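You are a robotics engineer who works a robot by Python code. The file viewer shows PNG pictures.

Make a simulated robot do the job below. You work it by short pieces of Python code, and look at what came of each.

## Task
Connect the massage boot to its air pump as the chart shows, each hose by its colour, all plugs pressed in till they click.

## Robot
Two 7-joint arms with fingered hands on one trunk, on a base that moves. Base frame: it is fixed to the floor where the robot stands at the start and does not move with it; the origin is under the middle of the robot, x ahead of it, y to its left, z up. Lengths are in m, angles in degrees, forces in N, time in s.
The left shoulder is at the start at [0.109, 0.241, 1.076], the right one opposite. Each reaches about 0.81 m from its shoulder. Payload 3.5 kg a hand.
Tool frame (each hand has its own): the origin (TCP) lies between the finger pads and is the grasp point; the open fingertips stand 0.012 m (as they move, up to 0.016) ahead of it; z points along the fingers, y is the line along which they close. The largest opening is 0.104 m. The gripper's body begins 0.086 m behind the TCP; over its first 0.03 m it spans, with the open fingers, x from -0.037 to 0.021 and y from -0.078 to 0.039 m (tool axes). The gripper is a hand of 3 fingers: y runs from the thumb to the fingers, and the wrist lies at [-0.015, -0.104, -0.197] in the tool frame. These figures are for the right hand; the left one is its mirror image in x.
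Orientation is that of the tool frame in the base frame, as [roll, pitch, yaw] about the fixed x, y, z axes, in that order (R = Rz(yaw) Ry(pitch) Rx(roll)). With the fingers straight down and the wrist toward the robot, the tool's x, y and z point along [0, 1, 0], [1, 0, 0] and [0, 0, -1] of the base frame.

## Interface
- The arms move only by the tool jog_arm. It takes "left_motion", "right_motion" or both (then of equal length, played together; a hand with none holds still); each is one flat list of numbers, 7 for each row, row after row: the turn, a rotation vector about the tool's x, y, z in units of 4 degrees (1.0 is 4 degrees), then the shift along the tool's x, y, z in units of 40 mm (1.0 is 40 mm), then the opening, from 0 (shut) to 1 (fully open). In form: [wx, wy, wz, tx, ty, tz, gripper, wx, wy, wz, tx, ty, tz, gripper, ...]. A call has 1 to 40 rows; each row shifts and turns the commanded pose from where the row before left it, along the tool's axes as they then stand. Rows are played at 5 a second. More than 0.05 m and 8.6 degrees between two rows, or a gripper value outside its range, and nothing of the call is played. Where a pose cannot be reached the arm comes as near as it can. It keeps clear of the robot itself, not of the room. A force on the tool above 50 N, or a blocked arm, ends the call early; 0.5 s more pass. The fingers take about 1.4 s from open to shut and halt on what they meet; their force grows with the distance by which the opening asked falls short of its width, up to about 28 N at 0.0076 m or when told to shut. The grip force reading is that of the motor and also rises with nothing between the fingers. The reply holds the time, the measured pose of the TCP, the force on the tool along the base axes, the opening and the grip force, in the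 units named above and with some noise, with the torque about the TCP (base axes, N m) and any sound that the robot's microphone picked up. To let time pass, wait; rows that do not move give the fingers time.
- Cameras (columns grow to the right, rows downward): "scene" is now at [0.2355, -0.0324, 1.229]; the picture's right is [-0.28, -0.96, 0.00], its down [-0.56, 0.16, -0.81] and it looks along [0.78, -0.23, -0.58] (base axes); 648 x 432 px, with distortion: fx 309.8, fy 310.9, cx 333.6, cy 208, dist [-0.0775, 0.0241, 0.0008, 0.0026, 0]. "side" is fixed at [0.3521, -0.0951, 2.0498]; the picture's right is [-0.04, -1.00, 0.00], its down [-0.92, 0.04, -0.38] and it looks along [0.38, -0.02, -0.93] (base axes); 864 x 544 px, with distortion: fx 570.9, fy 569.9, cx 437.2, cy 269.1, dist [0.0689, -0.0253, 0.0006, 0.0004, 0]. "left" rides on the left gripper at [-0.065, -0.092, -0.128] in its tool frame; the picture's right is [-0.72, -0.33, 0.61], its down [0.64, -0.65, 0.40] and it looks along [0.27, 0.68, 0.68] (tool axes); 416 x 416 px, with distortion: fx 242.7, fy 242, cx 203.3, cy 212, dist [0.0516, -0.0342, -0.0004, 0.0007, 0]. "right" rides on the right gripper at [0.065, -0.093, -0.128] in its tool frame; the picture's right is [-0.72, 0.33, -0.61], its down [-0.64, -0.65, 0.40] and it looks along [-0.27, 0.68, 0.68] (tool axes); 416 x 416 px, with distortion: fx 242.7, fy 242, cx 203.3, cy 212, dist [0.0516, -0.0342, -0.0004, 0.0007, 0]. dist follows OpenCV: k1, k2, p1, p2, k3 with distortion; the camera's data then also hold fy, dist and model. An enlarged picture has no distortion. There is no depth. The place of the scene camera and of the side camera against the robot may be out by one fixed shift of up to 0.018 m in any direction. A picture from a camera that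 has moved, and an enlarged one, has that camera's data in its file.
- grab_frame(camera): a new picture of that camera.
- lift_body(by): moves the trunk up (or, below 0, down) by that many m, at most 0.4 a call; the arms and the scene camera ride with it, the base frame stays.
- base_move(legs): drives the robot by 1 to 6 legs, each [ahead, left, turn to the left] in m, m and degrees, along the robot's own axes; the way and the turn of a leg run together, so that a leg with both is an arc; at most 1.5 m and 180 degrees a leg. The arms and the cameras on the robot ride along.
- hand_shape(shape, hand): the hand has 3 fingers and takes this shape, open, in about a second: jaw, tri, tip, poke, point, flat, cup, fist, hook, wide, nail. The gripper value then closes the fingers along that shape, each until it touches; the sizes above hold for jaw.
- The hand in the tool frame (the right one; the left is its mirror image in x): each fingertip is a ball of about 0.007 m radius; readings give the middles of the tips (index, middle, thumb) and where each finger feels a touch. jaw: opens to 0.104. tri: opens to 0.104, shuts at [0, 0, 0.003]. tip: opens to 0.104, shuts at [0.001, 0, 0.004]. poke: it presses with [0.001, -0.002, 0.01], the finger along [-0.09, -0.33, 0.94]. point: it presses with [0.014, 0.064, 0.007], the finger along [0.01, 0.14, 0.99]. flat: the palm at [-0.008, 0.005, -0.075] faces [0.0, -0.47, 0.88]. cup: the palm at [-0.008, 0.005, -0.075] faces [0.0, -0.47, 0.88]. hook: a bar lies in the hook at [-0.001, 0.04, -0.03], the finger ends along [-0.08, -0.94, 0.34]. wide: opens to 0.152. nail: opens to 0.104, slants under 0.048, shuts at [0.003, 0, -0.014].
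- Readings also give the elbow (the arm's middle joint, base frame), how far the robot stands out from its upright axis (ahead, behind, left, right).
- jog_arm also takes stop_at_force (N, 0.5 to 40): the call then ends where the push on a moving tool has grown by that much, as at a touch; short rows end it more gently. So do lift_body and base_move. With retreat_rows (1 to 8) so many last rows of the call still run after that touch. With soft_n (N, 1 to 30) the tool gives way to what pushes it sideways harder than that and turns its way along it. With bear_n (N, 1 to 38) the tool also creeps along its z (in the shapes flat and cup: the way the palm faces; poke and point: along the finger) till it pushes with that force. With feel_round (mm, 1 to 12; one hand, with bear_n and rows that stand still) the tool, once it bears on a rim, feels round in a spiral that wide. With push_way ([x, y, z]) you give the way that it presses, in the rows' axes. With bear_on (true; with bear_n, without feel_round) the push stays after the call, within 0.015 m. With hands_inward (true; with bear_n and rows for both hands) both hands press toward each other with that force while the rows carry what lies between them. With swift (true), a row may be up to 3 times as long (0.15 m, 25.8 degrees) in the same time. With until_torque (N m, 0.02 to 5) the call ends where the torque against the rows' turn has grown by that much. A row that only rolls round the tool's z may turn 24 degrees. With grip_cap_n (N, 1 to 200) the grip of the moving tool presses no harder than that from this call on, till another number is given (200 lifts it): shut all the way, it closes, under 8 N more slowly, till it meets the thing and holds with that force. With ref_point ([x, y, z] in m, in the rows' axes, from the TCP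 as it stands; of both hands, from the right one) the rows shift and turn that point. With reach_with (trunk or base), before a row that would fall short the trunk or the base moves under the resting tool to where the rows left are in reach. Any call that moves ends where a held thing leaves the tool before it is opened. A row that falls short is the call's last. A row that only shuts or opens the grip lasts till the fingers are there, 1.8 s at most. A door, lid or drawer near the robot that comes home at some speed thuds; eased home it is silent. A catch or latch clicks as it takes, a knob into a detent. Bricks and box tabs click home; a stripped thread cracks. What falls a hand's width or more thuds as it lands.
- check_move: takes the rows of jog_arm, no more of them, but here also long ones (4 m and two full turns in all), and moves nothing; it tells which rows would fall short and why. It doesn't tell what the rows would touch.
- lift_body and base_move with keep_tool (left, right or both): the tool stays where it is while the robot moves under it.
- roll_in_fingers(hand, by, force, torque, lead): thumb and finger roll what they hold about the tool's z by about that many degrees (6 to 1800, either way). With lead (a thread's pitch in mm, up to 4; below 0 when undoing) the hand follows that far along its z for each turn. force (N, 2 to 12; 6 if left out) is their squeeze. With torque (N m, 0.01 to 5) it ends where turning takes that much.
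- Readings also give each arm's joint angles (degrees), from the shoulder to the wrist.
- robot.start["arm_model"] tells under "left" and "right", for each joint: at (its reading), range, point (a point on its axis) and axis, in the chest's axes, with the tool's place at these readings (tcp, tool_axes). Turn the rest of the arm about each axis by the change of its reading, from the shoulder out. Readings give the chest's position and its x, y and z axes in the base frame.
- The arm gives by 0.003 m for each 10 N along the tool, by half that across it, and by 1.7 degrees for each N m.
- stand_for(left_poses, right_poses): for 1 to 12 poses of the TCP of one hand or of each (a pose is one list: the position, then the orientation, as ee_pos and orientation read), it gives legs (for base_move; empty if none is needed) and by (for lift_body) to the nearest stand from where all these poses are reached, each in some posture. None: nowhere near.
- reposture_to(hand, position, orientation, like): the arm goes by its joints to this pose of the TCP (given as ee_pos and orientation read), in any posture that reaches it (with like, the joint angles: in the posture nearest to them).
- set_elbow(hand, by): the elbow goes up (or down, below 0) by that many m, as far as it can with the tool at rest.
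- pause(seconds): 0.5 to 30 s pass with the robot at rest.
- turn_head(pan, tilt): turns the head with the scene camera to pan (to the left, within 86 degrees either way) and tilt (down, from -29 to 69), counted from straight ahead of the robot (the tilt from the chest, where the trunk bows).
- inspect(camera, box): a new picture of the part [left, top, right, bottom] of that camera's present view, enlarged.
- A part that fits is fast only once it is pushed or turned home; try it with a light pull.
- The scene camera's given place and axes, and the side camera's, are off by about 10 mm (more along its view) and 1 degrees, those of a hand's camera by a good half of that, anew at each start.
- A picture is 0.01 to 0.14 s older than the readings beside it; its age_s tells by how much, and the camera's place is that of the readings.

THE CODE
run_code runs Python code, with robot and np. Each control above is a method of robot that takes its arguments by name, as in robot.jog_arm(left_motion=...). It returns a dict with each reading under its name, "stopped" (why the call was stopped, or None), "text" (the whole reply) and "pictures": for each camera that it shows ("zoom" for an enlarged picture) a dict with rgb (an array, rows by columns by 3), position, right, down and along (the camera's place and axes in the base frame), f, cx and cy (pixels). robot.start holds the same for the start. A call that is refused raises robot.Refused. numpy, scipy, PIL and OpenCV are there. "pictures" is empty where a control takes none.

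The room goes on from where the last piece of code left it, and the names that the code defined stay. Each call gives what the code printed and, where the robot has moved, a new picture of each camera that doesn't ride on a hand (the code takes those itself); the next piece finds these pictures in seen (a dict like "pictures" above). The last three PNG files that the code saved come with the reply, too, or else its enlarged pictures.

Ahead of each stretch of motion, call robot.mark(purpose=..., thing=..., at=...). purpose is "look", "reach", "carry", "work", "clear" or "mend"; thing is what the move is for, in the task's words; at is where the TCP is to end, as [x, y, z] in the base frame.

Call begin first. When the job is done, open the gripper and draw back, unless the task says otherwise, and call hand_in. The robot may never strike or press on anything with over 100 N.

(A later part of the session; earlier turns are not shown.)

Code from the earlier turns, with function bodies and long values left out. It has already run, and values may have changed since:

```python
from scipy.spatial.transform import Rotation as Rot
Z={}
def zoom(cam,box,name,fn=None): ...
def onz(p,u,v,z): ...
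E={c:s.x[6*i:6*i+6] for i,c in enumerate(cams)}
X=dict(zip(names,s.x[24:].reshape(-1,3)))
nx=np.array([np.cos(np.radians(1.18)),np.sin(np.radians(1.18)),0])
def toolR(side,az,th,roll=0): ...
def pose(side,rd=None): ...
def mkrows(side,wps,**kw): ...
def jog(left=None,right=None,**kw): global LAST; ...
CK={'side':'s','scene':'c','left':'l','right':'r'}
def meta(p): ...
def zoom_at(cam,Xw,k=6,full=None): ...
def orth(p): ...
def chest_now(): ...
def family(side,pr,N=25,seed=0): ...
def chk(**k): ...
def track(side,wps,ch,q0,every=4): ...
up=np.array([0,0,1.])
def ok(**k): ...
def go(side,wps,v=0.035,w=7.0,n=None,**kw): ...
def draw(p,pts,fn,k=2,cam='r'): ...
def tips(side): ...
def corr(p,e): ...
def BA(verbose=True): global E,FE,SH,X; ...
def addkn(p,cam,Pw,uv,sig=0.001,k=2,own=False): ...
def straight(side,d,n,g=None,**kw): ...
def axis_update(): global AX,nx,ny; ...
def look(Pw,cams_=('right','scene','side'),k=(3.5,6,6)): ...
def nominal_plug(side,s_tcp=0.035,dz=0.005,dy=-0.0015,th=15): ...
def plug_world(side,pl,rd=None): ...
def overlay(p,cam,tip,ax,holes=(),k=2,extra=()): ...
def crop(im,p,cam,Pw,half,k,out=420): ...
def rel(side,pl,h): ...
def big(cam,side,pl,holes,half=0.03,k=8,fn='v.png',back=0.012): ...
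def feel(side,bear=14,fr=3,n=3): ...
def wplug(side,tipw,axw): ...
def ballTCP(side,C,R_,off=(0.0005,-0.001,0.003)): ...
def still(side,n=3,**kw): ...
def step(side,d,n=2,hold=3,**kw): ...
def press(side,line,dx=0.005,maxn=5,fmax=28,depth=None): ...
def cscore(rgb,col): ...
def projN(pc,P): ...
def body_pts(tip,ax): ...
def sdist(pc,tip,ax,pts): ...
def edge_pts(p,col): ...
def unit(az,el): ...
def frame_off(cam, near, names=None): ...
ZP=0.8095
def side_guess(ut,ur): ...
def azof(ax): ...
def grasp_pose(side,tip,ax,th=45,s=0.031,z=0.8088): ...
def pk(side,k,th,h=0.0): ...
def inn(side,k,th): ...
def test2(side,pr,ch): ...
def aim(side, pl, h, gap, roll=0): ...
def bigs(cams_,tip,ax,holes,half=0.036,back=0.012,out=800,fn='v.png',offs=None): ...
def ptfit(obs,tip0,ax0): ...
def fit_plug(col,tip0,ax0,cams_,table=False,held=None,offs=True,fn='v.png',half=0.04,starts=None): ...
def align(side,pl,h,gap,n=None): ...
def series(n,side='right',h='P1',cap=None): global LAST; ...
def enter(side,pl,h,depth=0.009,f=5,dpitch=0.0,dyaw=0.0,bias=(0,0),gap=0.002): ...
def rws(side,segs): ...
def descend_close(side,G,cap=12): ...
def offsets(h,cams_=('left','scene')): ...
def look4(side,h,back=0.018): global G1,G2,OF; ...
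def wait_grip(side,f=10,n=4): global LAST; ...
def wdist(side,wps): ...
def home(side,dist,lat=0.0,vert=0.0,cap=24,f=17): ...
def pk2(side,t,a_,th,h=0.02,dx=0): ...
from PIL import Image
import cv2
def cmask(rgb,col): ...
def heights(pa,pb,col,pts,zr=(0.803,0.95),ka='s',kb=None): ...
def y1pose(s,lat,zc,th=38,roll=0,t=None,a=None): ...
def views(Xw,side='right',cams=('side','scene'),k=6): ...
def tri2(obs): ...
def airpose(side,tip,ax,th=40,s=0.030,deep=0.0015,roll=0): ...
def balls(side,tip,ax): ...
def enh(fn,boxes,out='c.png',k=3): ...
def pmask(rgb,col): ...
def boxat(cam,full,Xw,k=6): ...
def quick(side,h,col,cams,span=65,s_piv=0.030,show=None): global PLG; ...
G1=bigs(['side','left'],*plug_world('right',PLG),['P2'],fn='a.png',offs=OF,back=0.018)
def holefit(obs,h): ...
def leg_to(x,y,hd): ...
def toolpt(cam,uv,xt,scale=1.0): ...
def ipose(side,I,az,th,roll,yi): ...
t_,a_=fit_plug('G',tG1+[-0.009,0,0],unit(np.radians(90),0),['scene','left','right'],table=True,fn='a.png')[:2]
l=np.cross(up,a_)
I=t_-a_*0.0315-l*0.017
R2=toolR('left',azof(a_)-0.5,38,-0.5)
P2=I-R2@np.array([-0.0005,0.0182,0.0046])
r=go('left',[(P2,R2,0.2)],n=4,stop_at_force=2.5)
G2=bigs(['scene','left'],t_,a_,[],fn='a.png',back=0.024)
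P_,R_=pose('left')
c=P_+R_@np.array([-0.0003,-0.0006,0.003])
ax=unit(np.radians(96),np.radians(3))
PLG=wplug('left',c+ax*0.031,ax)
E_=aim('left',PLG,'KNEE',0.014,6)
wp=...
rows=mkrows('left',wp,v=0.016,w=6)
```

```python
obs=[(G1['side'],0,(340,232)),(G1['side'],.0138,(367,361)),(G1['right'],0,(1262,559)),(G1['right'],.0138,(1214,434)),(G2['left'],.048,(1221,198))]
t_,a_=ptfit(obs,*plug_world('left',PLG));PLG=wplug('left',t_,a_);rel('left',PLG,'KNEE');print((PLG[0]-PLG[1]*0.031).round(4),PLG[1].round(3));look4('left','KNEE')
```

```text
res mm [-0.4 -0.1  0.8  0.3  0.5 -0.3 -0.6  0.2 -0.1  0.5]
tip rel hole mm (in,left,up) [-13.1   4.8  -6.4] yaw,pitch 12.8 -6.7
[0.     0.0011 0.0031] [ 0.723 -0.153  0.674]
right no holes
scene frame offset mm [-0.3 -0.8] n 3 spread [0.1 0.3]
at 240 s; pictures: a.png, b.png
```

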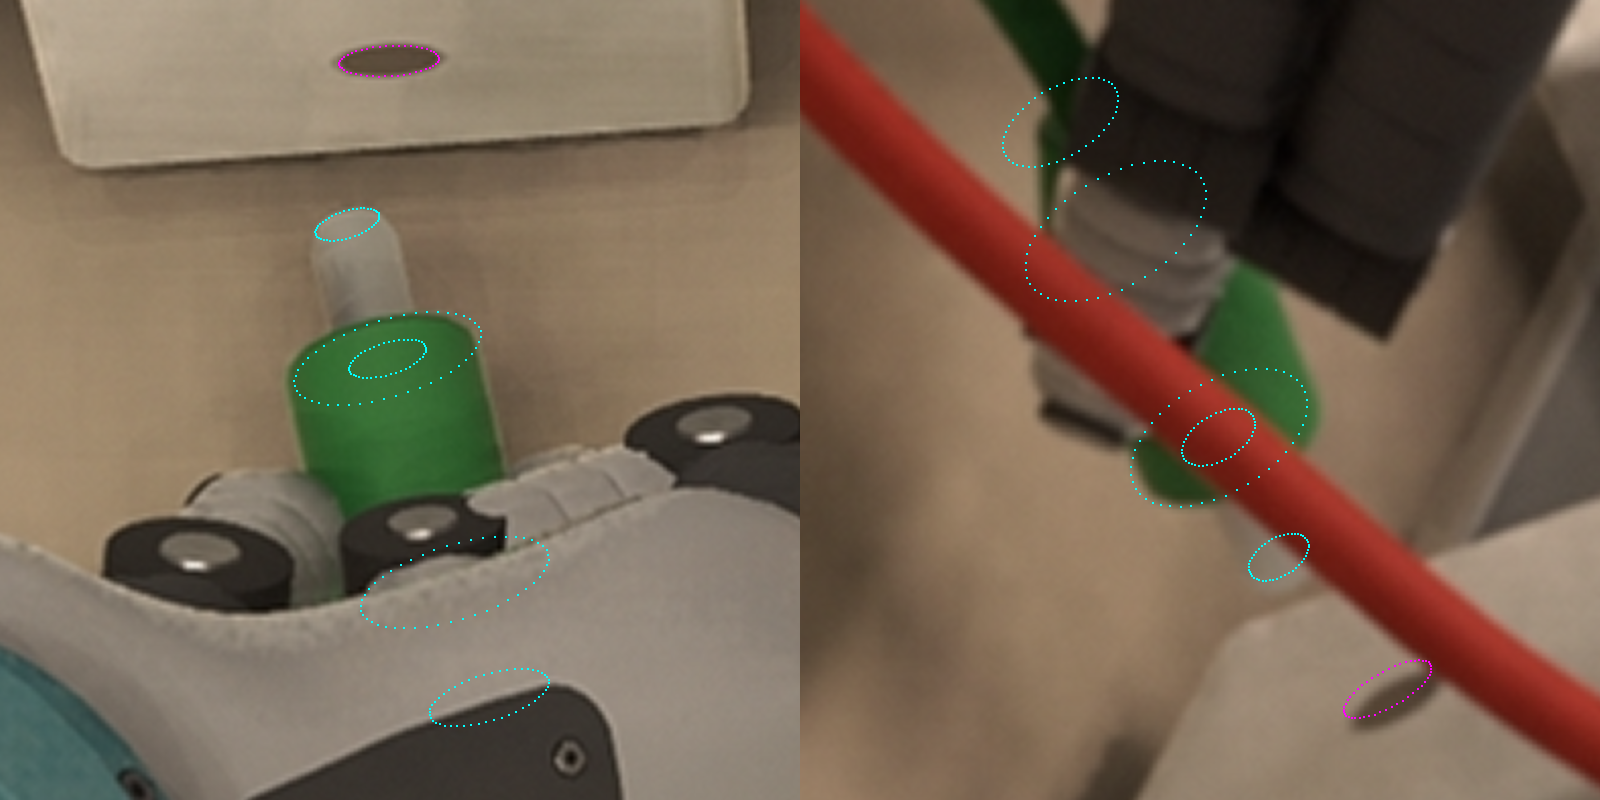

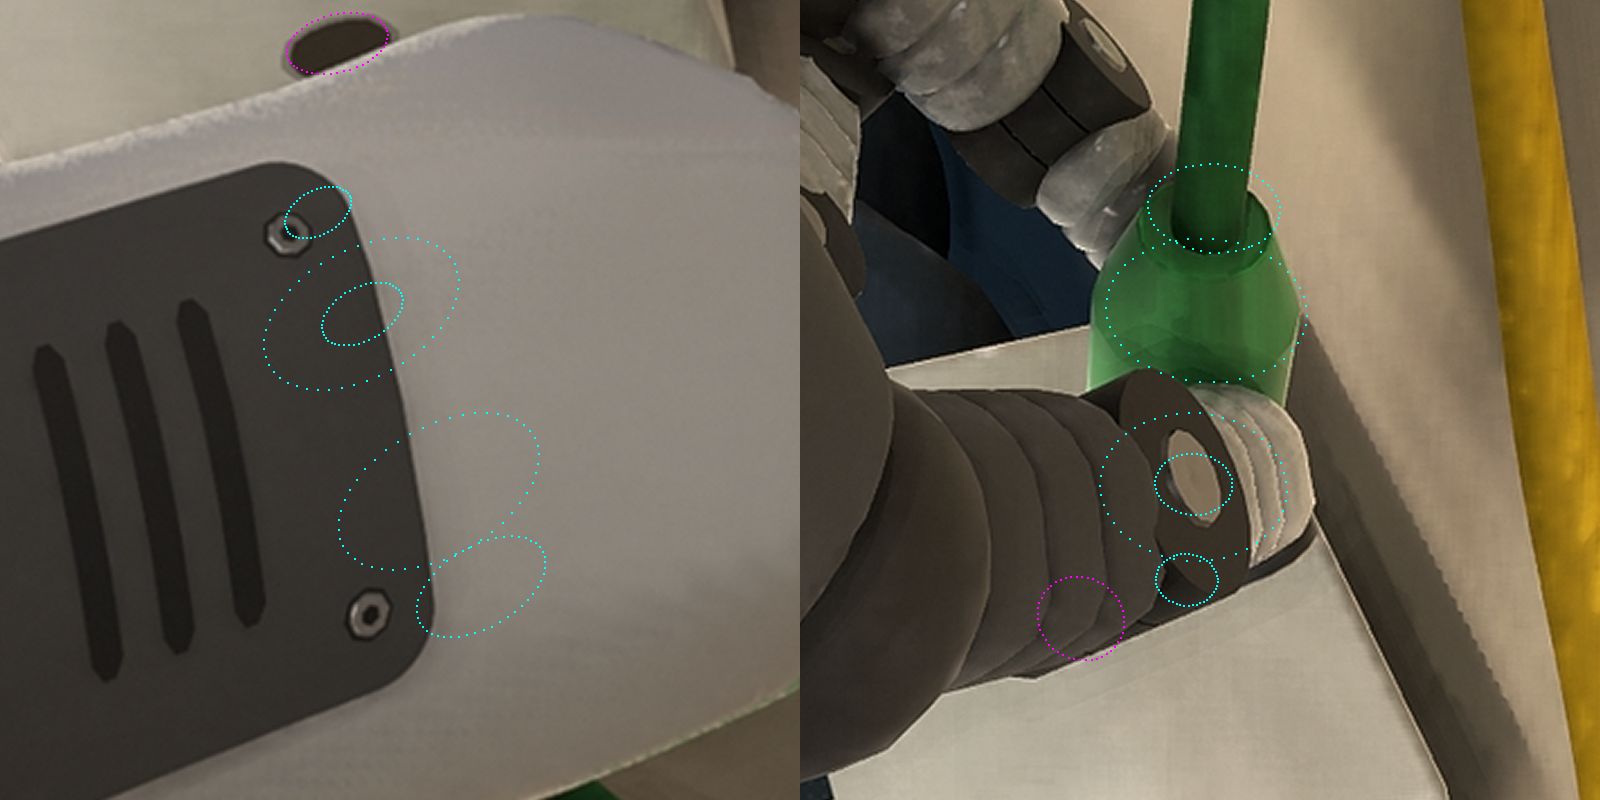

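```python
obs=[(G1['side'],0,(348,222)),(G1['side'],.0138,(381,351)),(G1['side'],.0245,(407,458)),(G1['right'],0,(1279,561)),(G1['right'],.0138,(1226,438))]
t_,a_=ptfit(obs,*plug_world('left',PLG));PLG=wplug('left',t_,a_);rel('left',PLG,'KNEE');print((PLG[0]-PLG[1]*0.031).round(4),PLG[1].round(3))
def align2(side,h,gap,dyaw=0.0,dpitch=0.0,n=None,bias=(0,0),**kw):
    P_,R_=pose(side);a1=R_@PLG[1];tgt=unit(np.radians(AX+dyaw),np.radians(dpitch));v=np.cross(a1,tgt)
    R2=Rot.from_rotvec(v/max(np.linalg.norm(v),1e-9)*np.arcsin(np.linalg.norm(v))).as_matrix()@R_
    P2=X[h]+ny*bias[0]+up*bias[1]-nx*gap-R2@PLG[0]
    rows=mkrows(side,[(P2,R2,0)],v=0.008,w=4,n=n)+[0,0,0,0,0,0,0.0]
    if not ok(**{side+'_motion':rows}): raise RuntimeError('reach')
    r=jog(**{side:rows},**kw);rel(side,PLG,h);return r
robot.mark(purpose='work',thing='green plug into the KNEE socket',at=[float(x) for x in X['KNEE']-nx*0.018])
align2('left','KNEE',0.004,dyaw=-1.0,grip_cap_n=17)
OF={'right':np.array([0.0008,0.0009]),'scene':np.zeros(2)}
G1=bigs(['side','right'],*plug_world('left',PLG),['KNEE'],fn='a.png',offs=OF,back=0.018)
```

```text
res mm [-0.1 -0.1  0.   0.2  0.  -0.1 -0.   0.1  0.  -0.1]
tip rel hole mm (in,left,up) [-12.7   4.8  -6.6] yaw,pitch 10.5 -9.5
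[ 0.001  -0.0002  0.0025] [ 0.696 -0.108  0.709]
t 241.8 stopped: None
  left [0.6977, -0.0486, 0.8445] [-171.4, -44.5, -12.0] F [0.3, -0.1, -0.9] T [0.0, 0.0, 0.04] w 0.0116 gf 17.6
    q [122.2, 43.0, -127.6, 141.5, 18.3, -47.8, 27.1] el [0.6164, 0.3008, 1.1295] tips [[-0.0054, 0.0136, 0.0037], [0.0089, -0.0033, -0.0595], [0.0004, -0.014, 0.003]]
  >> left_touch: [[-0.0047, 0.0085, 0.0045], -, [-0.0013, -0.009, 0.0029]]
  >> left joints allow a turn about the tool's z of: [40.0, -10.0]
tip rel hole mm (in,left,up) [-4.5  0.3  0.5] yaw,pitch -0.9 -0.0
at 242 s; pictures: scene, side, a.png
```

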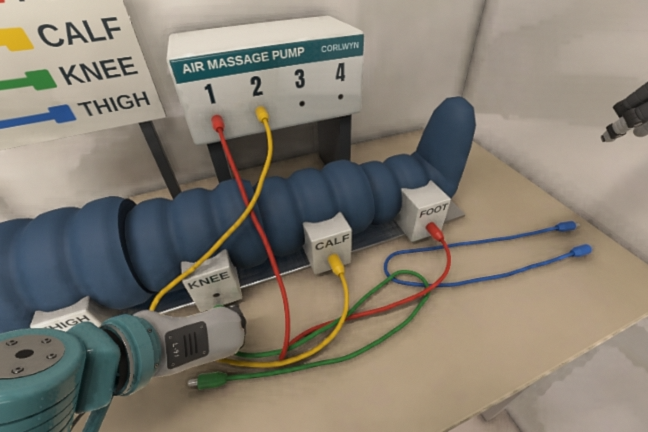

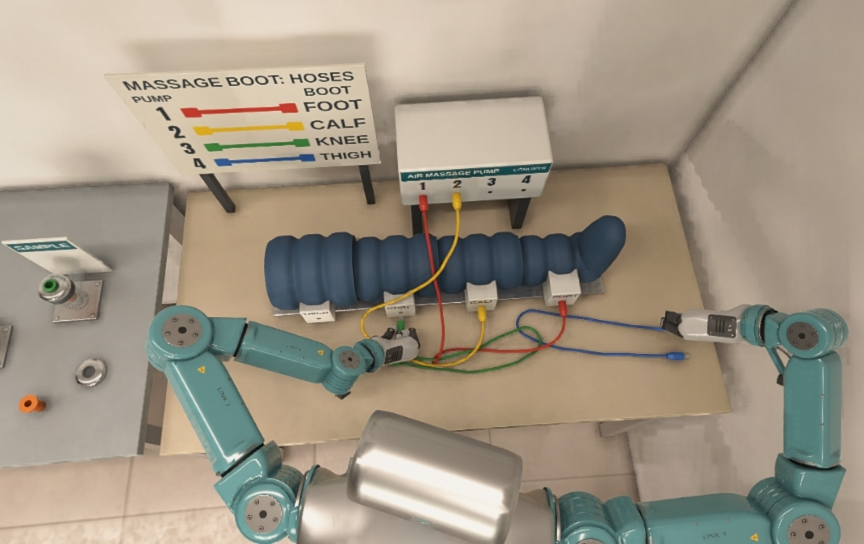

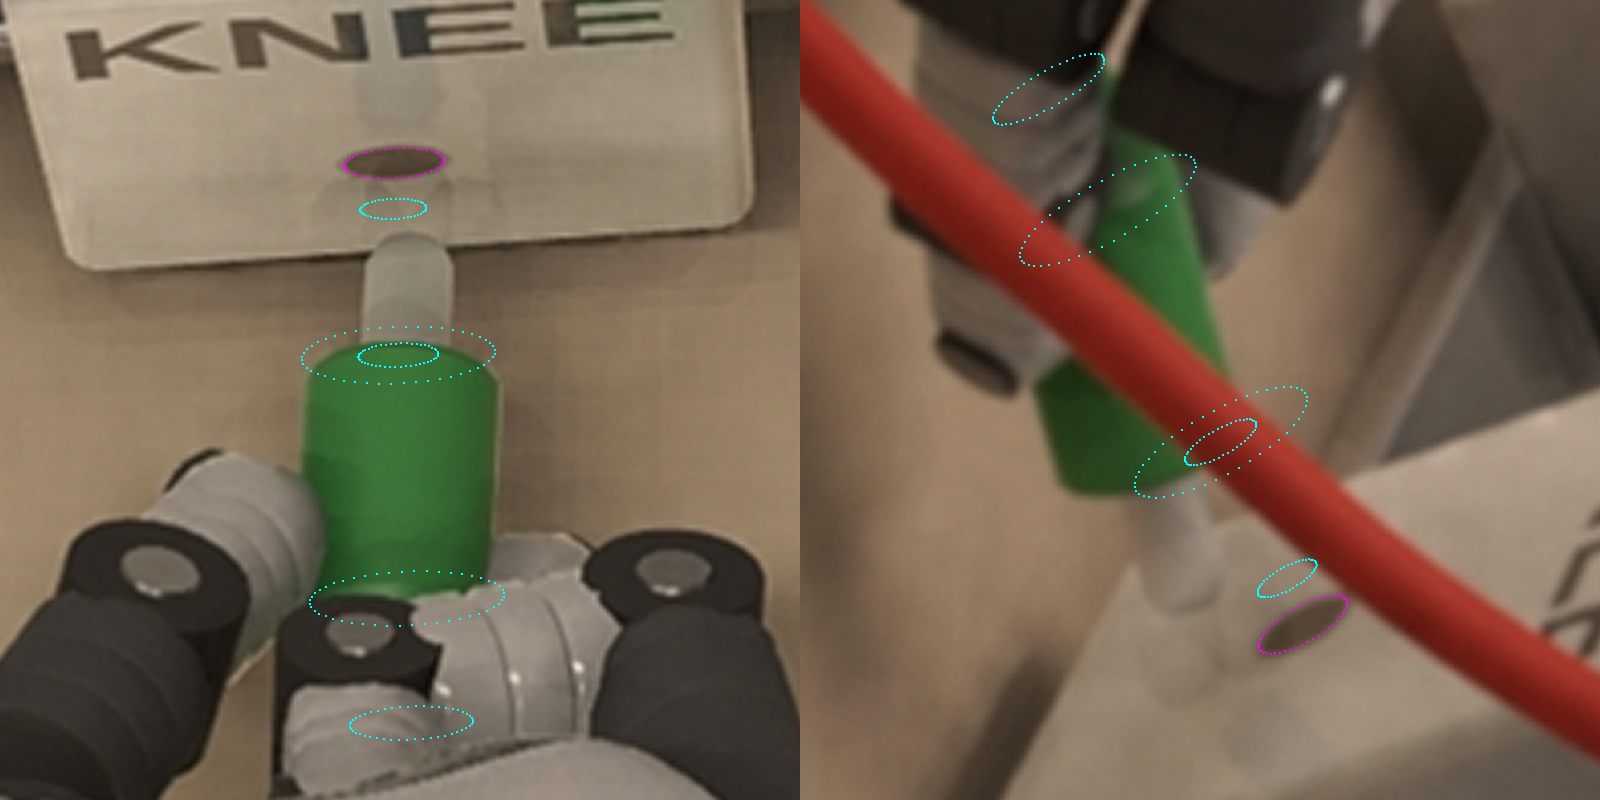

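```python
obs=[(G1['side'],0,(410,248)),(G1['side'],.0138,(403,382)),(G1['side'],.027,(398,518)),(G1['right'],0,(1187,597)),(G1['right'],.0138,(1147,440))]
t_,a_=ptfit(obs,*plug_world('left',PLG));PLG=wplug('left',t_,a_);d=rel('left',PLG,'KNEE');print((PLG[0]-PLG[1]*0.031).round(4),PLG[1].round(3));balls('left',t_,a_)
G1=bigs(['side','right'],*plug_world('left',PLG),['KNEE'],fn='a.png',offs=OF,back=0.018)
G2=bigs(['left'],*plug_world('left',PLG),['KNEE'],fn='b.png',back=0.035,half=0.07)
```

```text
res mm [-0.1  0.7 -0.   0.7 -0.1  0.1  0.3  0.1  0.6  1. ]
tip rel hole mm (in,left,up) [-6.1 -0.6 -8.8] yaw,pitch -4.6 -11.6
[-0.0019 -0.0009  0.004 ] [ 0.55  -0.02   0.835]
  ball 0 s 0.0335 lat -0.014 up -0.0044
  ball 2 s 0.0303 lat 0.0128 up 0.0039
at 246 s; pictures: a.png, b.png
```

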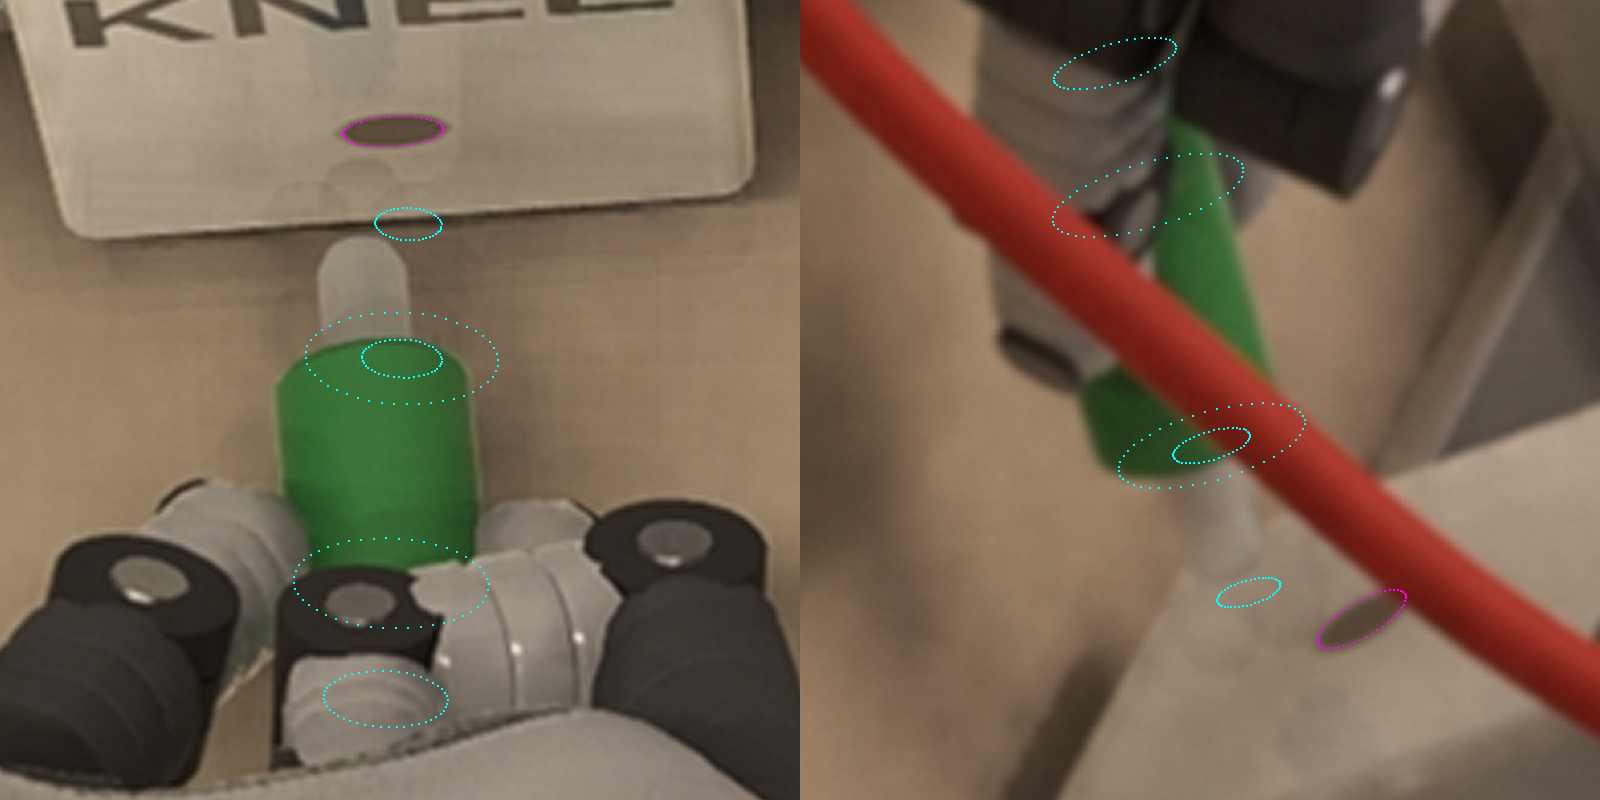

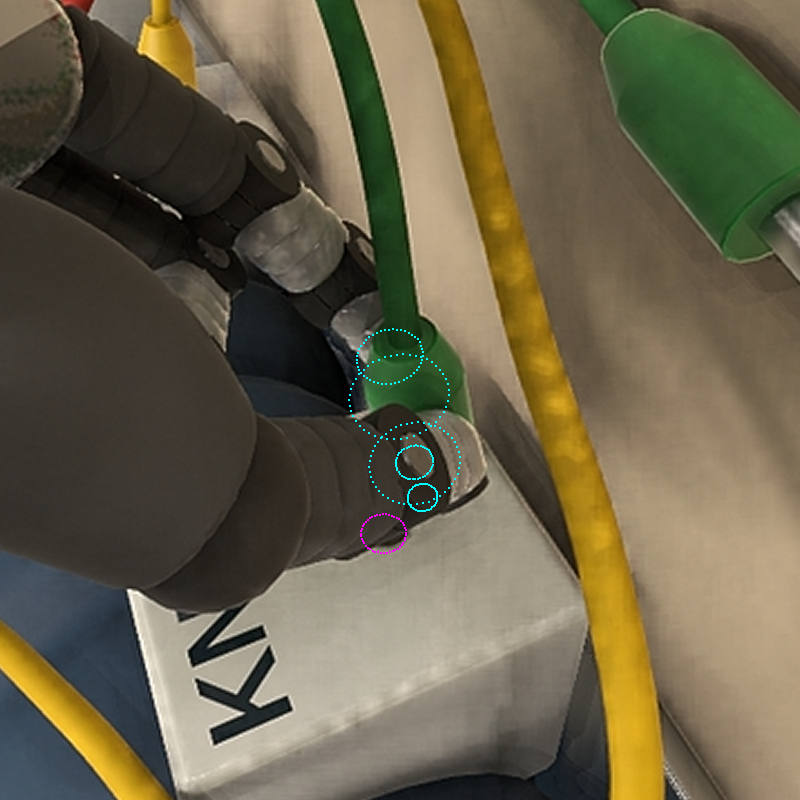

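```python
BOX={cam:boxat(cam,robot.grab_frame(camera=cam)['pictures'][cam],X['KNEE']-nx*0.015) for cam in ('side','right')}
jog(left=rws('left',[(up*0.008+nx*0.001,2),(nx*0,2)]),grip_cap_n=13)
ims=[]
for i in range(4):
    LAST=robot.pause(seconds=0.6);print(LAST['clock'],LAST['left_grasp_force'],LAST['left_grip_width'],LAST['left_fingertips'][0],LAST['left_fingertips'][2])
    ims.append([robot.inspect(camera=c_,box=BOX[c_])['pictures']['zoom']['rgb'] for c_ in ('side','right')])
M=Image.new('RGB',(1600,800))
for i,(a1,b1) in enumerate(ims):
    M.paste(Image.fromarray(a1[172:372,332:532]).resize((400,400),Image.BICUBIC),(400*i,0));M.paste(Image.fromarray(b1[148:268,148:268]).resize((400,400),Image.BICUBIC),(400*i,400))
M.save('b.png',compress_level=1)
G1=bigs(['side','right'],*plug_world('left',PLG),['KNEE'],fn='a.png',offs=OF,back=0.018)
```

```text
t 249.1 stopped: None
  left [0.6993, -0.049, 0.8521] [-171.4, -44.5, -12.0] F [0.2, 0.6, -0.1] T [-0.01, -0.01, 0.04] w 0.012 gf 12.8
    q [123.9, 43.1, -127.2, 141.7, 20.5, -47.3, 26.6] el [0.6151, 0.3015, 1.1396] tips [[-0.0007, 0.0131, 0.0042], [0.0089, -0.0033, -0.0595], [-0.0059, -0.0138, 0.003]]
  >> left_mean force: [0.33, 0.01, -0.11]
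  >> left_touch: [[-0.0018, 0.0096, 0.0037], -, [-0.0047, -0.0088, 0.0036]]
  >> right_mean force: [-0.03, 0.1, -0.18]
  >> left joints allow a turn about the tool's z of: [40.0, -10.0]
249.7 8.9 0.0118 [-0.0007, 0.0131, 0.0042] [-0.0042, -0.0137, 0.0032]
250.4 5.6 0.0126 [-0.0003, 0.013, 0.004] [-0.0007, -0.0142, 0.0032]
251.2 7.7 0.012 [-0.0023, 0.0057, 0.0022] [-0.0018, -0.0095, 0.0009]
251.9 6.5 0.0 [-0.0024, 0.0057, 0.0042] [0.0005, -0.0072, 0.0041]
at 252 s; pictures: scene, side, b.png, a.png
```

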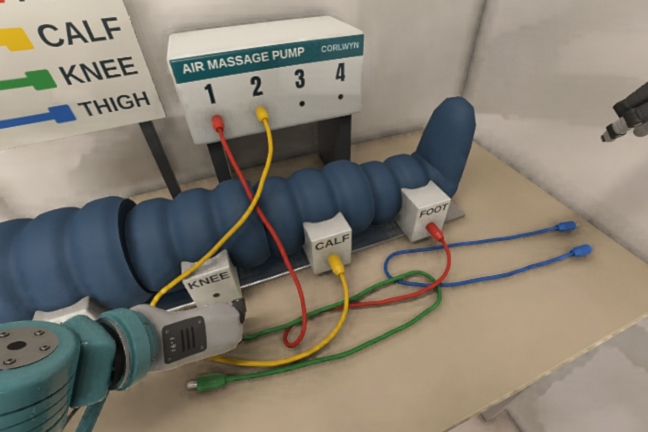

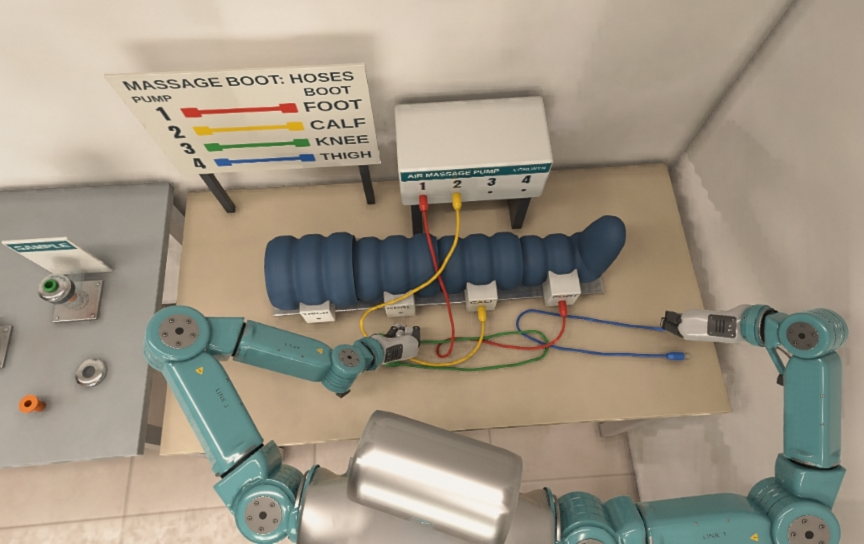

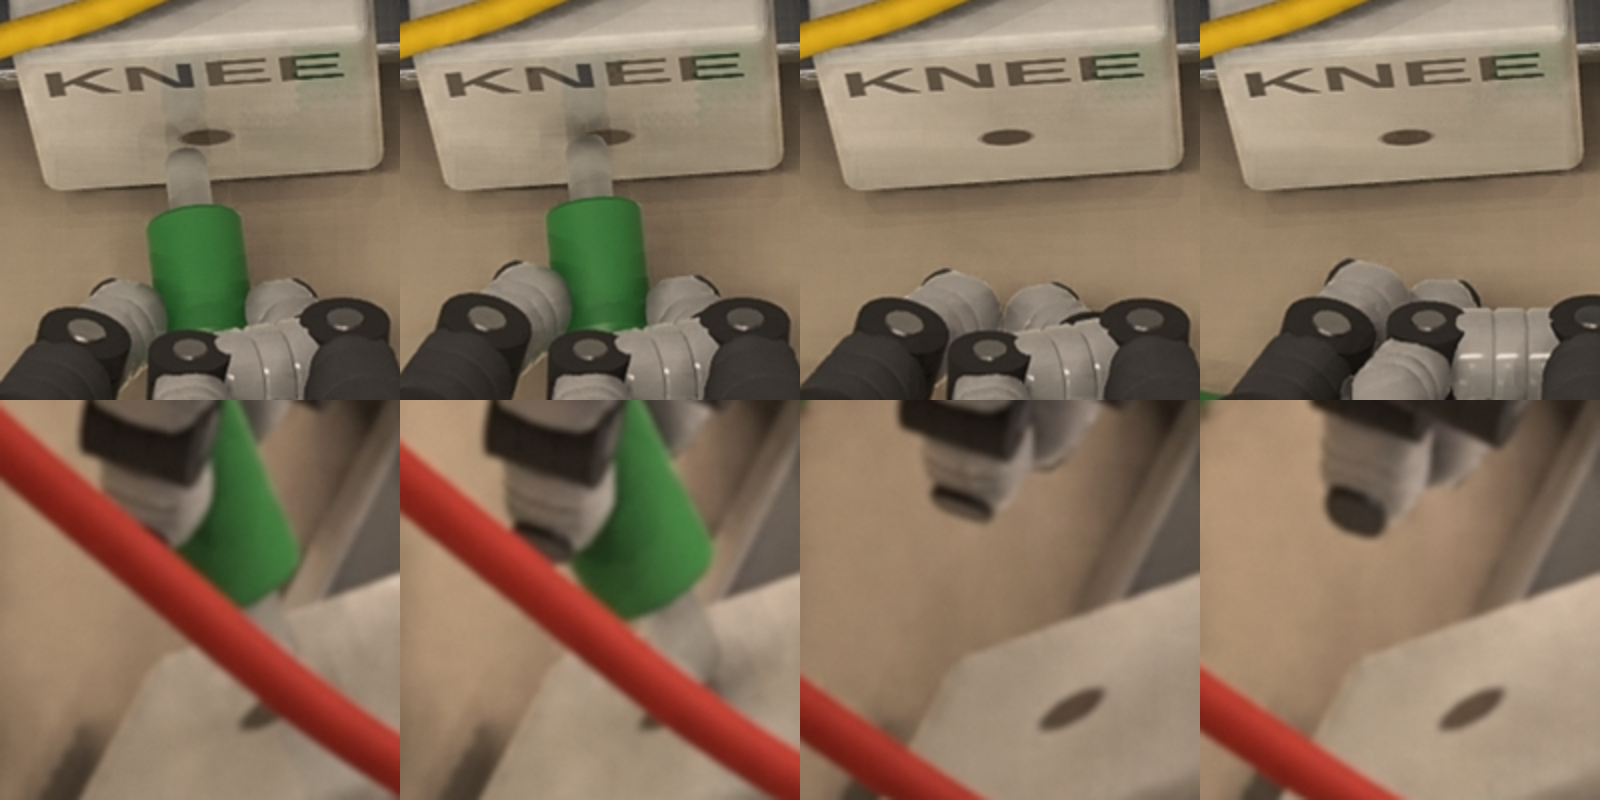

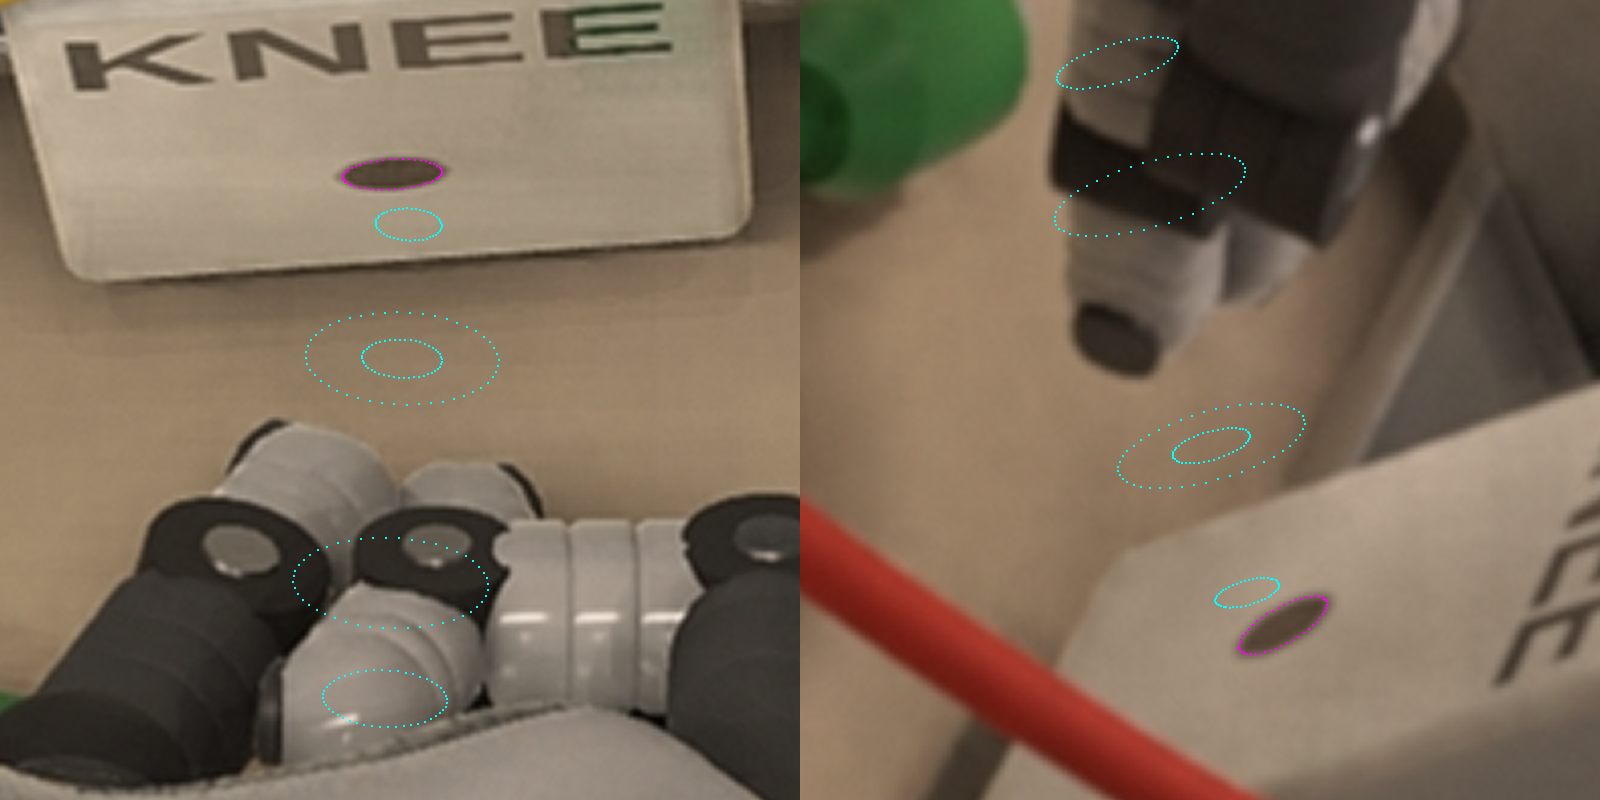

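```python
r=robot.grab_frame(camera='left');Z['l0']=r['pictures']['left'];Image.fromarray(r['pictures']['left']['rgb']).resize((832,832),Image.BICUBIC).save('a.png')
p=zoom_at('right',np.array([0.67,-0.06,0.82]),k=4);Z['r0']=p;Image.fromarray(p['rgb']).resize((832,832),Image.BICUBIC).save('b.png')
p=zoom('side',[350,290,530,404],'y1','c.png')
```

```text
at 252 s; pictures: a.png, b.png, c.png
```

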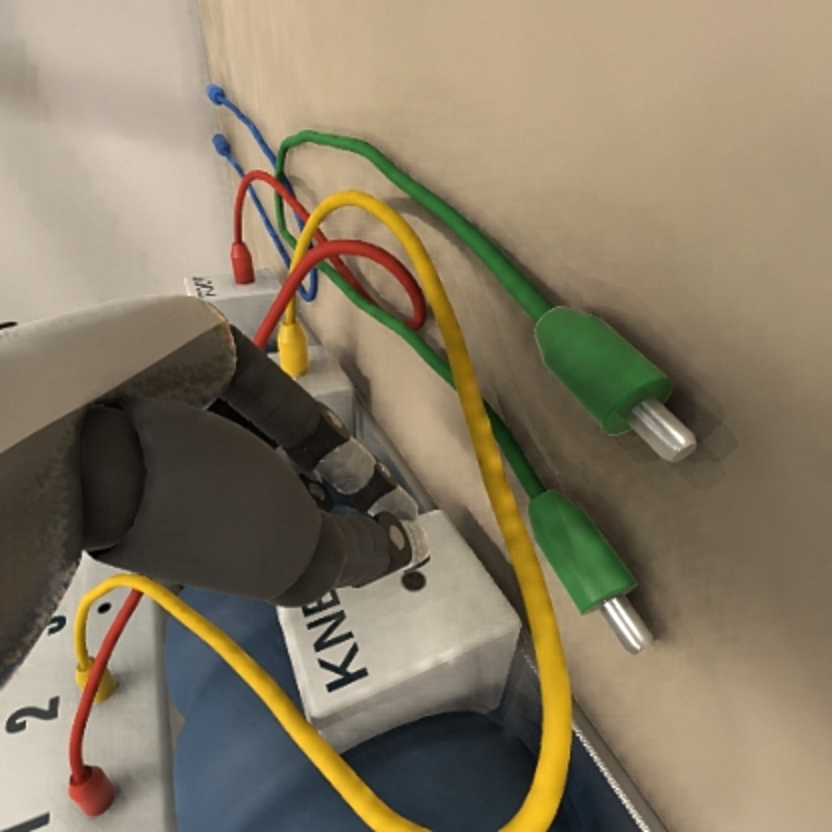

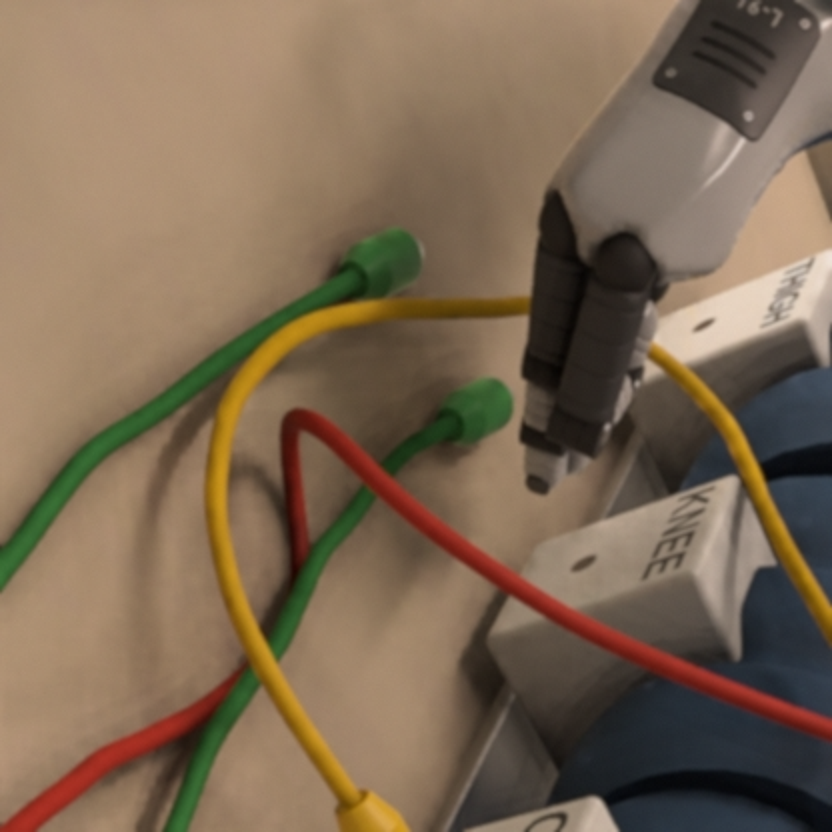

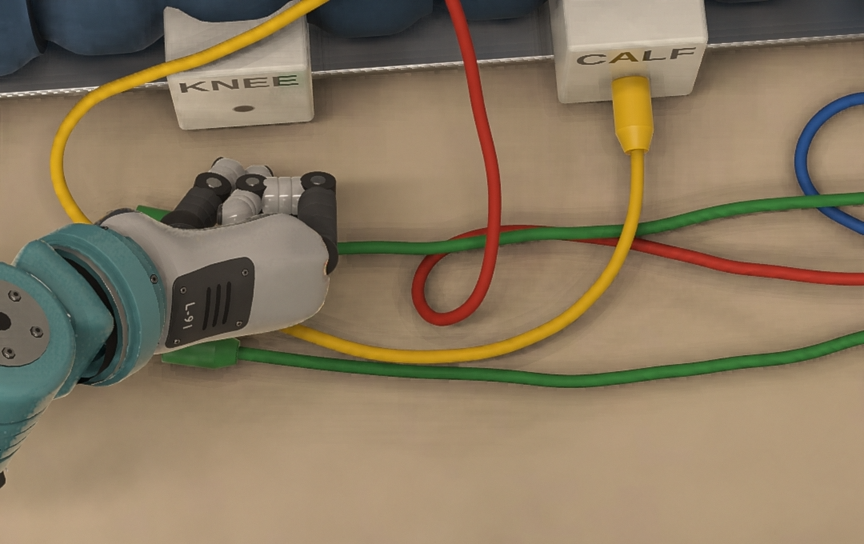

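```python
L0=corr(Z['l0'],E[CK['left']])
def guess(q,ut,ur,k=0.5):
    t=onz(q,ut[0]*k,ut[1]*k,ZP);a=t-onz(q,ur[0]*k,ur[1]*k,ZP);return t,a/np.linalg.norm(a)
g1=guess(L0,(641,642),(548,503));g2=guess(L0,(682,447),(556,328));print(g1,azof(g1[1]),g2,azof(g2[1]))
tG1,aG1=fit_plug('G',*g1,['left','right','side'],table=True,fn='a.png')[:2]
tG2,aG2=fit_plug('G',*g2,['left','right','scene','side'],table=True,fn='b.png')[:2]
def heights2(pa,ca,pb,cb,col,pts,zr=(0.803,0.95),k=1.0):
    A=corr(pa,E[CK[ca]]);B=corr(pb,E[CK[cb]]);D=cv2.distanceTransform(cmask(pb['rgb'],col).astype(np.uint8),cv2.DIST_L2,5)
    for u,v in pts:
        zs=np.arange(zr[0],zr[1],0.001);Ps=np.array([onz(A,u*k,v*k,z) for z in zs]);uv=projN(B,Ps)
        d=np.array([D[int(round(b)),int(round(a))] if 0<=a<D.shape[1]-1 and 0<=b<D.shape[0]-1 else 0 for a,b in uv])
        pk=[i for i in range(len(d)) if d[i]>1 and d[i]==d[max(0,i-6):i+7].max()]
        print((u,v),[tuple(Ps[i].round(3)) for i in pk][:4])
heights2(Z['y1'],'side',Z['l0'],'left','Y',[(150,75),(100,97),(70,125),(57,165),(65,200),(82,220),(300,332),(360,350),(430,357),(520,345),(590,300)],zr=(0.803,0.92))
heights2(Z['r0'],'right',Z['l0'],'left','Y',[(520,307),(470,308),(420,308),(370,312),(320,322),(270,352),(230,410)],zr=(0.803,0.88),k=0.5)
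```

```text
(array([0.6955, 0.0171, 0.8095]), array([0.2699, 0.9629, 0.    ])) 74.34139216305054 (array([0.6373, 0.0045, 0.8095]), array([0.1767, 0.9843, 0.    ])) 79.82373752702301
left frame offset mm [-0.8 -0.7] n 1 spread [0. 0.]
right frame offset mm [0.9 0.9] n 2 spread [0.1 0.1]
  left inliers 439 / 627 extra offset mm [-0.3 -0.3]
  right inliers 116 / 252 extra offset mm [0.6 0.2]
  side inliers 66 / 209 extra offset mm [-0.  0.]
tip [0.6959 0.0184 0.8095] az 76.2 el 0.0 sd mm [0.1 0.1 4. ] deg [ 0.2 10. ]
left frame offset mm [-0.8 -0.7] n 1 spread [0. 0.]
right frame offset mm [0.9 0.9] n 2 spread [0.1 0.1]
scene frame offset mm [ 0.  -0.3] n 3 spread [0.1 0.1]
  left inliers 426 / 608 extra offset mm [ 0.2 -0.3]
  right inliers 114 / 272 extra offset mm [0.4 0.2]
  scene inliers 413 / 514 extra offset mm [-0.2  0.1]
  side inliers 121 / 369 extra offset mm [0. 0.]
tip [0.6384 0.0058 0.8095] az 79.2 el 0.0 sd mm [0.1 0.1 4. ] deg [ 0.1 10. ]
(150, 75) [(0.768, -0.002, 0.803), (0.737, -0.01, 0.895)]
(100, 97) [(0.75, 0.019, 0.825), (0.731, 0.013, 0.885), (0.731, 0.013, 0.886)]
(70, 125) [(0.731, 0.031, 0.845)]
(57, 165) [(0.709, 0.036, 0.857)]
(65, 200) [(0.693, 0.033, 0.853), (0.683, 0.029, 0.888)]
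(82, 220) [(0.685, 0.026, 0.847), (0.672, 0.021, 0.894)]
(300, 332) [(0.633, -0.07, 0.828), (0.633, -0.071, 0.829)]
(360, 350) [(0.624, -0.097, 0.824), (0.616, -0.098, 0.862)]
(430, 357) [(0.62, -0.129, 0.821), (0.62, -0.129, 0.822), (0.615, -0.128, 0.845)]
(520, 345) [(0.626, -0.171, 0.811), (0.625, -0.171, 0.812), (0.625, -0.171, 0.814), (0.622, -0.17, 0.825)]
(590, 300) [(0.64, -0.203, 0.831)]
(520, 307) [(0.667, -0.003, 0.84), (0.648, -0.078, 0.876)]
(470, 308) [(0.655, -0.027, 0.836), (0.639, -0.095, 0.87)]
(420, 308) [(0.644, -0.05, 0.832)]
(370, 312) [(0.635, -0.07, 0.827), (0.623, -0.12, 0.855), (0.623, -0.122, 0.856)]
(320, 322) [(0.626, -0.094, 0.824), (0.618, -0.133, 0.847)]
(270, 352) [(0.622, -0.119, 0.82), (0.617, -0.145, 0.836)]
(230, 410) [(0.627, -0.14, 0.812), (0.622, -0.163, 0.828), (0.621, -0.165, 0.829)]
at 252 s; pictures: a.png, b.png
```

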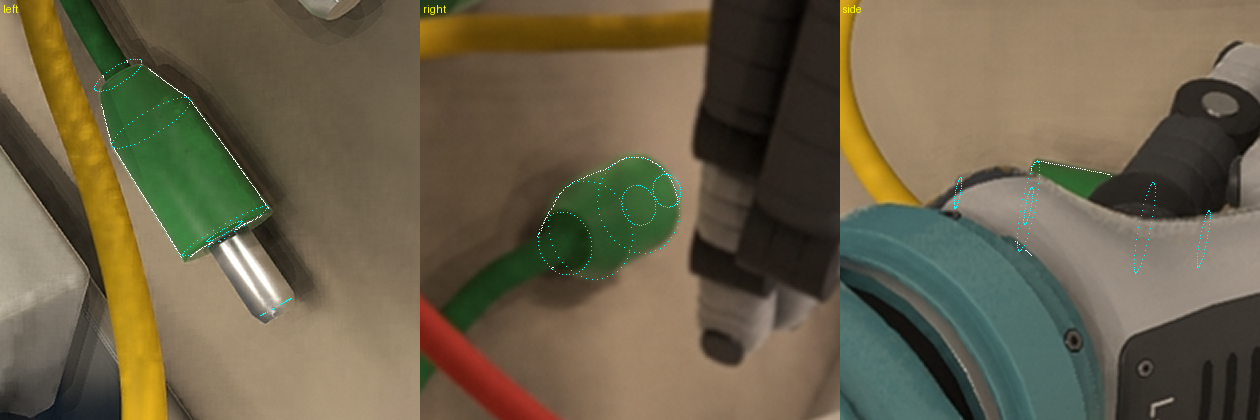

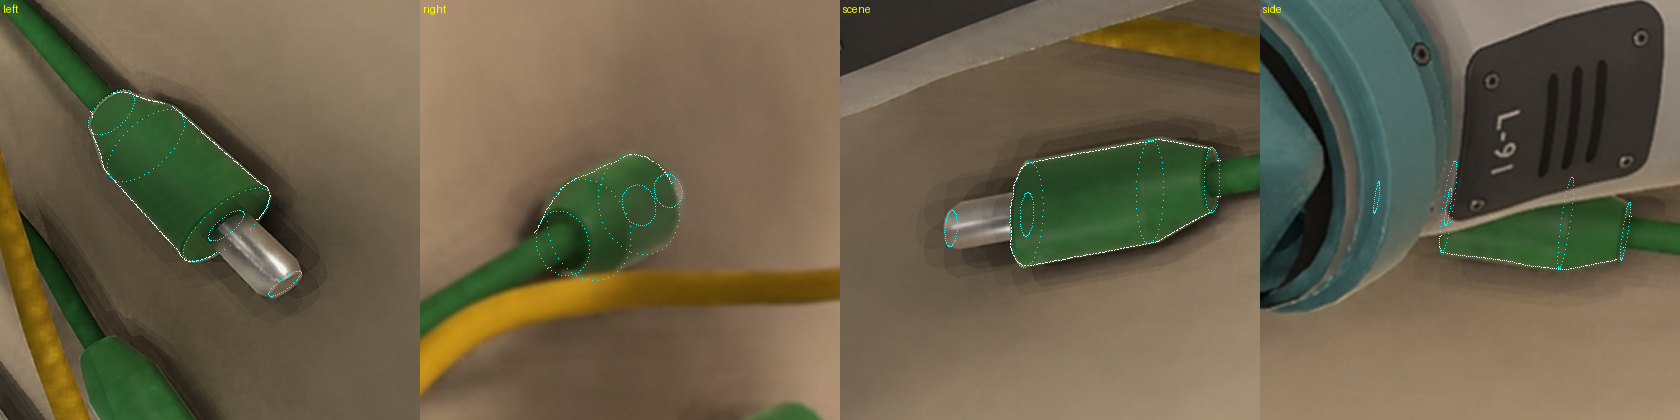

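```python
heights2(Z['l0'],'left',Z['r0'],'right','G',[(537,490),(520,465),(503,437),(445,372),(420,347),(395,325),(360,300)],zr=(0.800,0.85),k=0.5)
heights2(Z['y1'],'side',Z['l0'],'left','G',[(345,247),(380,248),(420,247),(460,244),(520,238)],zr=(0.800,0.85))
heights2(Z['y1'],'side',Z['r0'],'right','G',[(345,247),(380,248),(420,247),(460,244),(520,238)],zr=(0.800,0.85))
heights2(Z['y1'],'side',Z['r0'],'right','R',[(470,60),(485,130),(494,200),(490,265),(470,305),(443,319),(420,295),(428,265)],zr=(0.800,0.93))
```

```text
(537, 490) [(0.685, -0.033, 0.808)]
(520, 465) [(0.682, -0.043, 0.808)]
(503, 437) [(0.681, -0.057, 0.806)]
(445, 372) [(0.679, -0.103, 0.805)]
(420, 347) [(0.676, -0.123, 0.807)]
(395, 325) [(0.683, -0.16, 0.803)]
(360, 300) [(0.682, -0.195, 0.809)]
(345, 247) []
(380, 248) [(0.676, -0.109, 0.807)]
(420, 247) [(0.675, -0.127, 0.807), (0.675, -0.127, 0.808)]
(460, 244) [(0.675, -0.146, 0.809), (0.675, -0.146, 0.81)]
(520, 238) [(0.675, -0.174, 0.815), (0.675, -0.174, 0.816)]
(345, 247) [(0.677, -0.092, 0.807), (0.666, -0.093, 0.849)]
(380, 248) [(0.673, -0.109, 0.816)]
(420, 247) [(0.674, -0.127, 0.81), (0.674, -0.127, 0.811), (0.674, -0.127, 0.812), (0.674, -0.127, 0.813)]
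(460, 244) [(0.674, -0.146, 0.815)]
(520, 238) [(0.674, -0.174, 0.818)]
(470, 60) [(0.732, -0.152, 0.907)]
(485, 130) [(0.706, -0.158, 0.886)]
(494, 200) [(0.679, -0.16, 0.869)]
(490, 265) [(0.661, -0.159, 0.824), (0.66, -0.159, 0.825), (0.653, -0.157, 0.854)]
(470, 305) [(0.641, -0.148, 0.828), (0.639, -0.148, 0.84), (0.638, -0.148, 0.841)]
(443, 319) [(0.636, -0.136, 0.825), (0.636, -0.136, 0.826), (0.636, -0.136, 0.827), (0.636, -0.136, 0.828)]
(420, 295) [(0.651, -0.126, 0.812), (0.647, -0.126, 0.828), (0.647, -0.126, 0.829)]
(428, 265) [(0.666, -0.131, 0.807), (0.659, -0.13, 0.836)]
at 252 s; pictures: none, as the robot has not moved
```

```python
RH=toolR('left',86,20);PH=ballTCP('left',np.array([0.6797,-0.066,0.8092]),RH,(0,0,0.004))
wp=[(np.array([0.687,-0.056,0.872]),toolR('left',15,32),0.13),(np.array([0.682,-0.068,0.868]),toolR('left',65,23),0.13),(PH+[0.002,-0.008,0.03],RH,0.13),(PH+up*0.006,RH,0.13)]
print(wdist('left',wp))
robot.mark(purpose='mend',thing='green plug that slipped under the yellow loop',at=[float(x) for x in PH])
go('left',wp,v=0.02,w=7,grip_cap_n=200)
d=PH-pose('left')[0]-up*0.001
r=jog(left=rws('left',[(d*0.5,1),(d*0.3,1),(d*0.2,1)]),stop_at_force=2.5)
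views([0.68,-0.06,0.82],side='left',cams=('right','scene'),k=5)
```

```text
[0.249 0.247 0.245 0.245 0.247 0.249 0.251 0.256 0.263 0.271 0.281 0.292 0.304 0.317 0.33  0.343 0.344 0.343]
t 255.8 stopped: None
  left [0.6775, -0.0659, 0.8197] [-179.9, -20.3, 86.0] F [-0.8, -0.8, 1.0] T [0.02, -0.01, -0.01] w 0.0146 gf 0.0
    q [112.6, 10.4, -110.8, 120.1, 60.2, -101.0, 108.4] el [0.6647, 0.1316, 1.1085] tips [[0.0005, 0.014, 0.0041], [0.0092, -0.0041, -0.0471], [-0.0004, -0.0147, 0.0028]]
  >> left joints allow a turn about the tool's z of: [250.0, -90.0]
   err mm [-2.1  1.5  0.7] deg [0.3 0.1 0. ]
t 257.2 stopped: stopped in row 3 (left hand): the force on the tool changed by as much as was asked; the commanded pose now lies on the row's line, as far along as the tool got
  left [0.6822, -0.0685, 0.812] [-179.9, -20.3, 85.9] F [-0.6, 0.6, 1.0] T [-0.02, 0.01, 0.02] w 0.0147 gf 0.0
    q [111.8, 10.2, -111.5, 119.2, 59.2, -100.5, 108.2] el [0.6633, 0.1297, 1.1046] tips [[0.0003, 0.0132, 0.004], [0.0092, -0.0041, -0.0471], [-0.0004, -0.0147, 0.0028]]
  >> left_touch: [[-0.0024, 0.0151, 0.0117], -, -]
  >> left joints allow a turn about the tool's z of: [250.0, -90.0]
  >> stopped in row 3 (left hand): the force on the tool changed by as much as was asked; the commanded pose now lies on the row's line, as far along as the tool got
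at 257 s; pictures: scene, side, a.png, b.png, c.png
```

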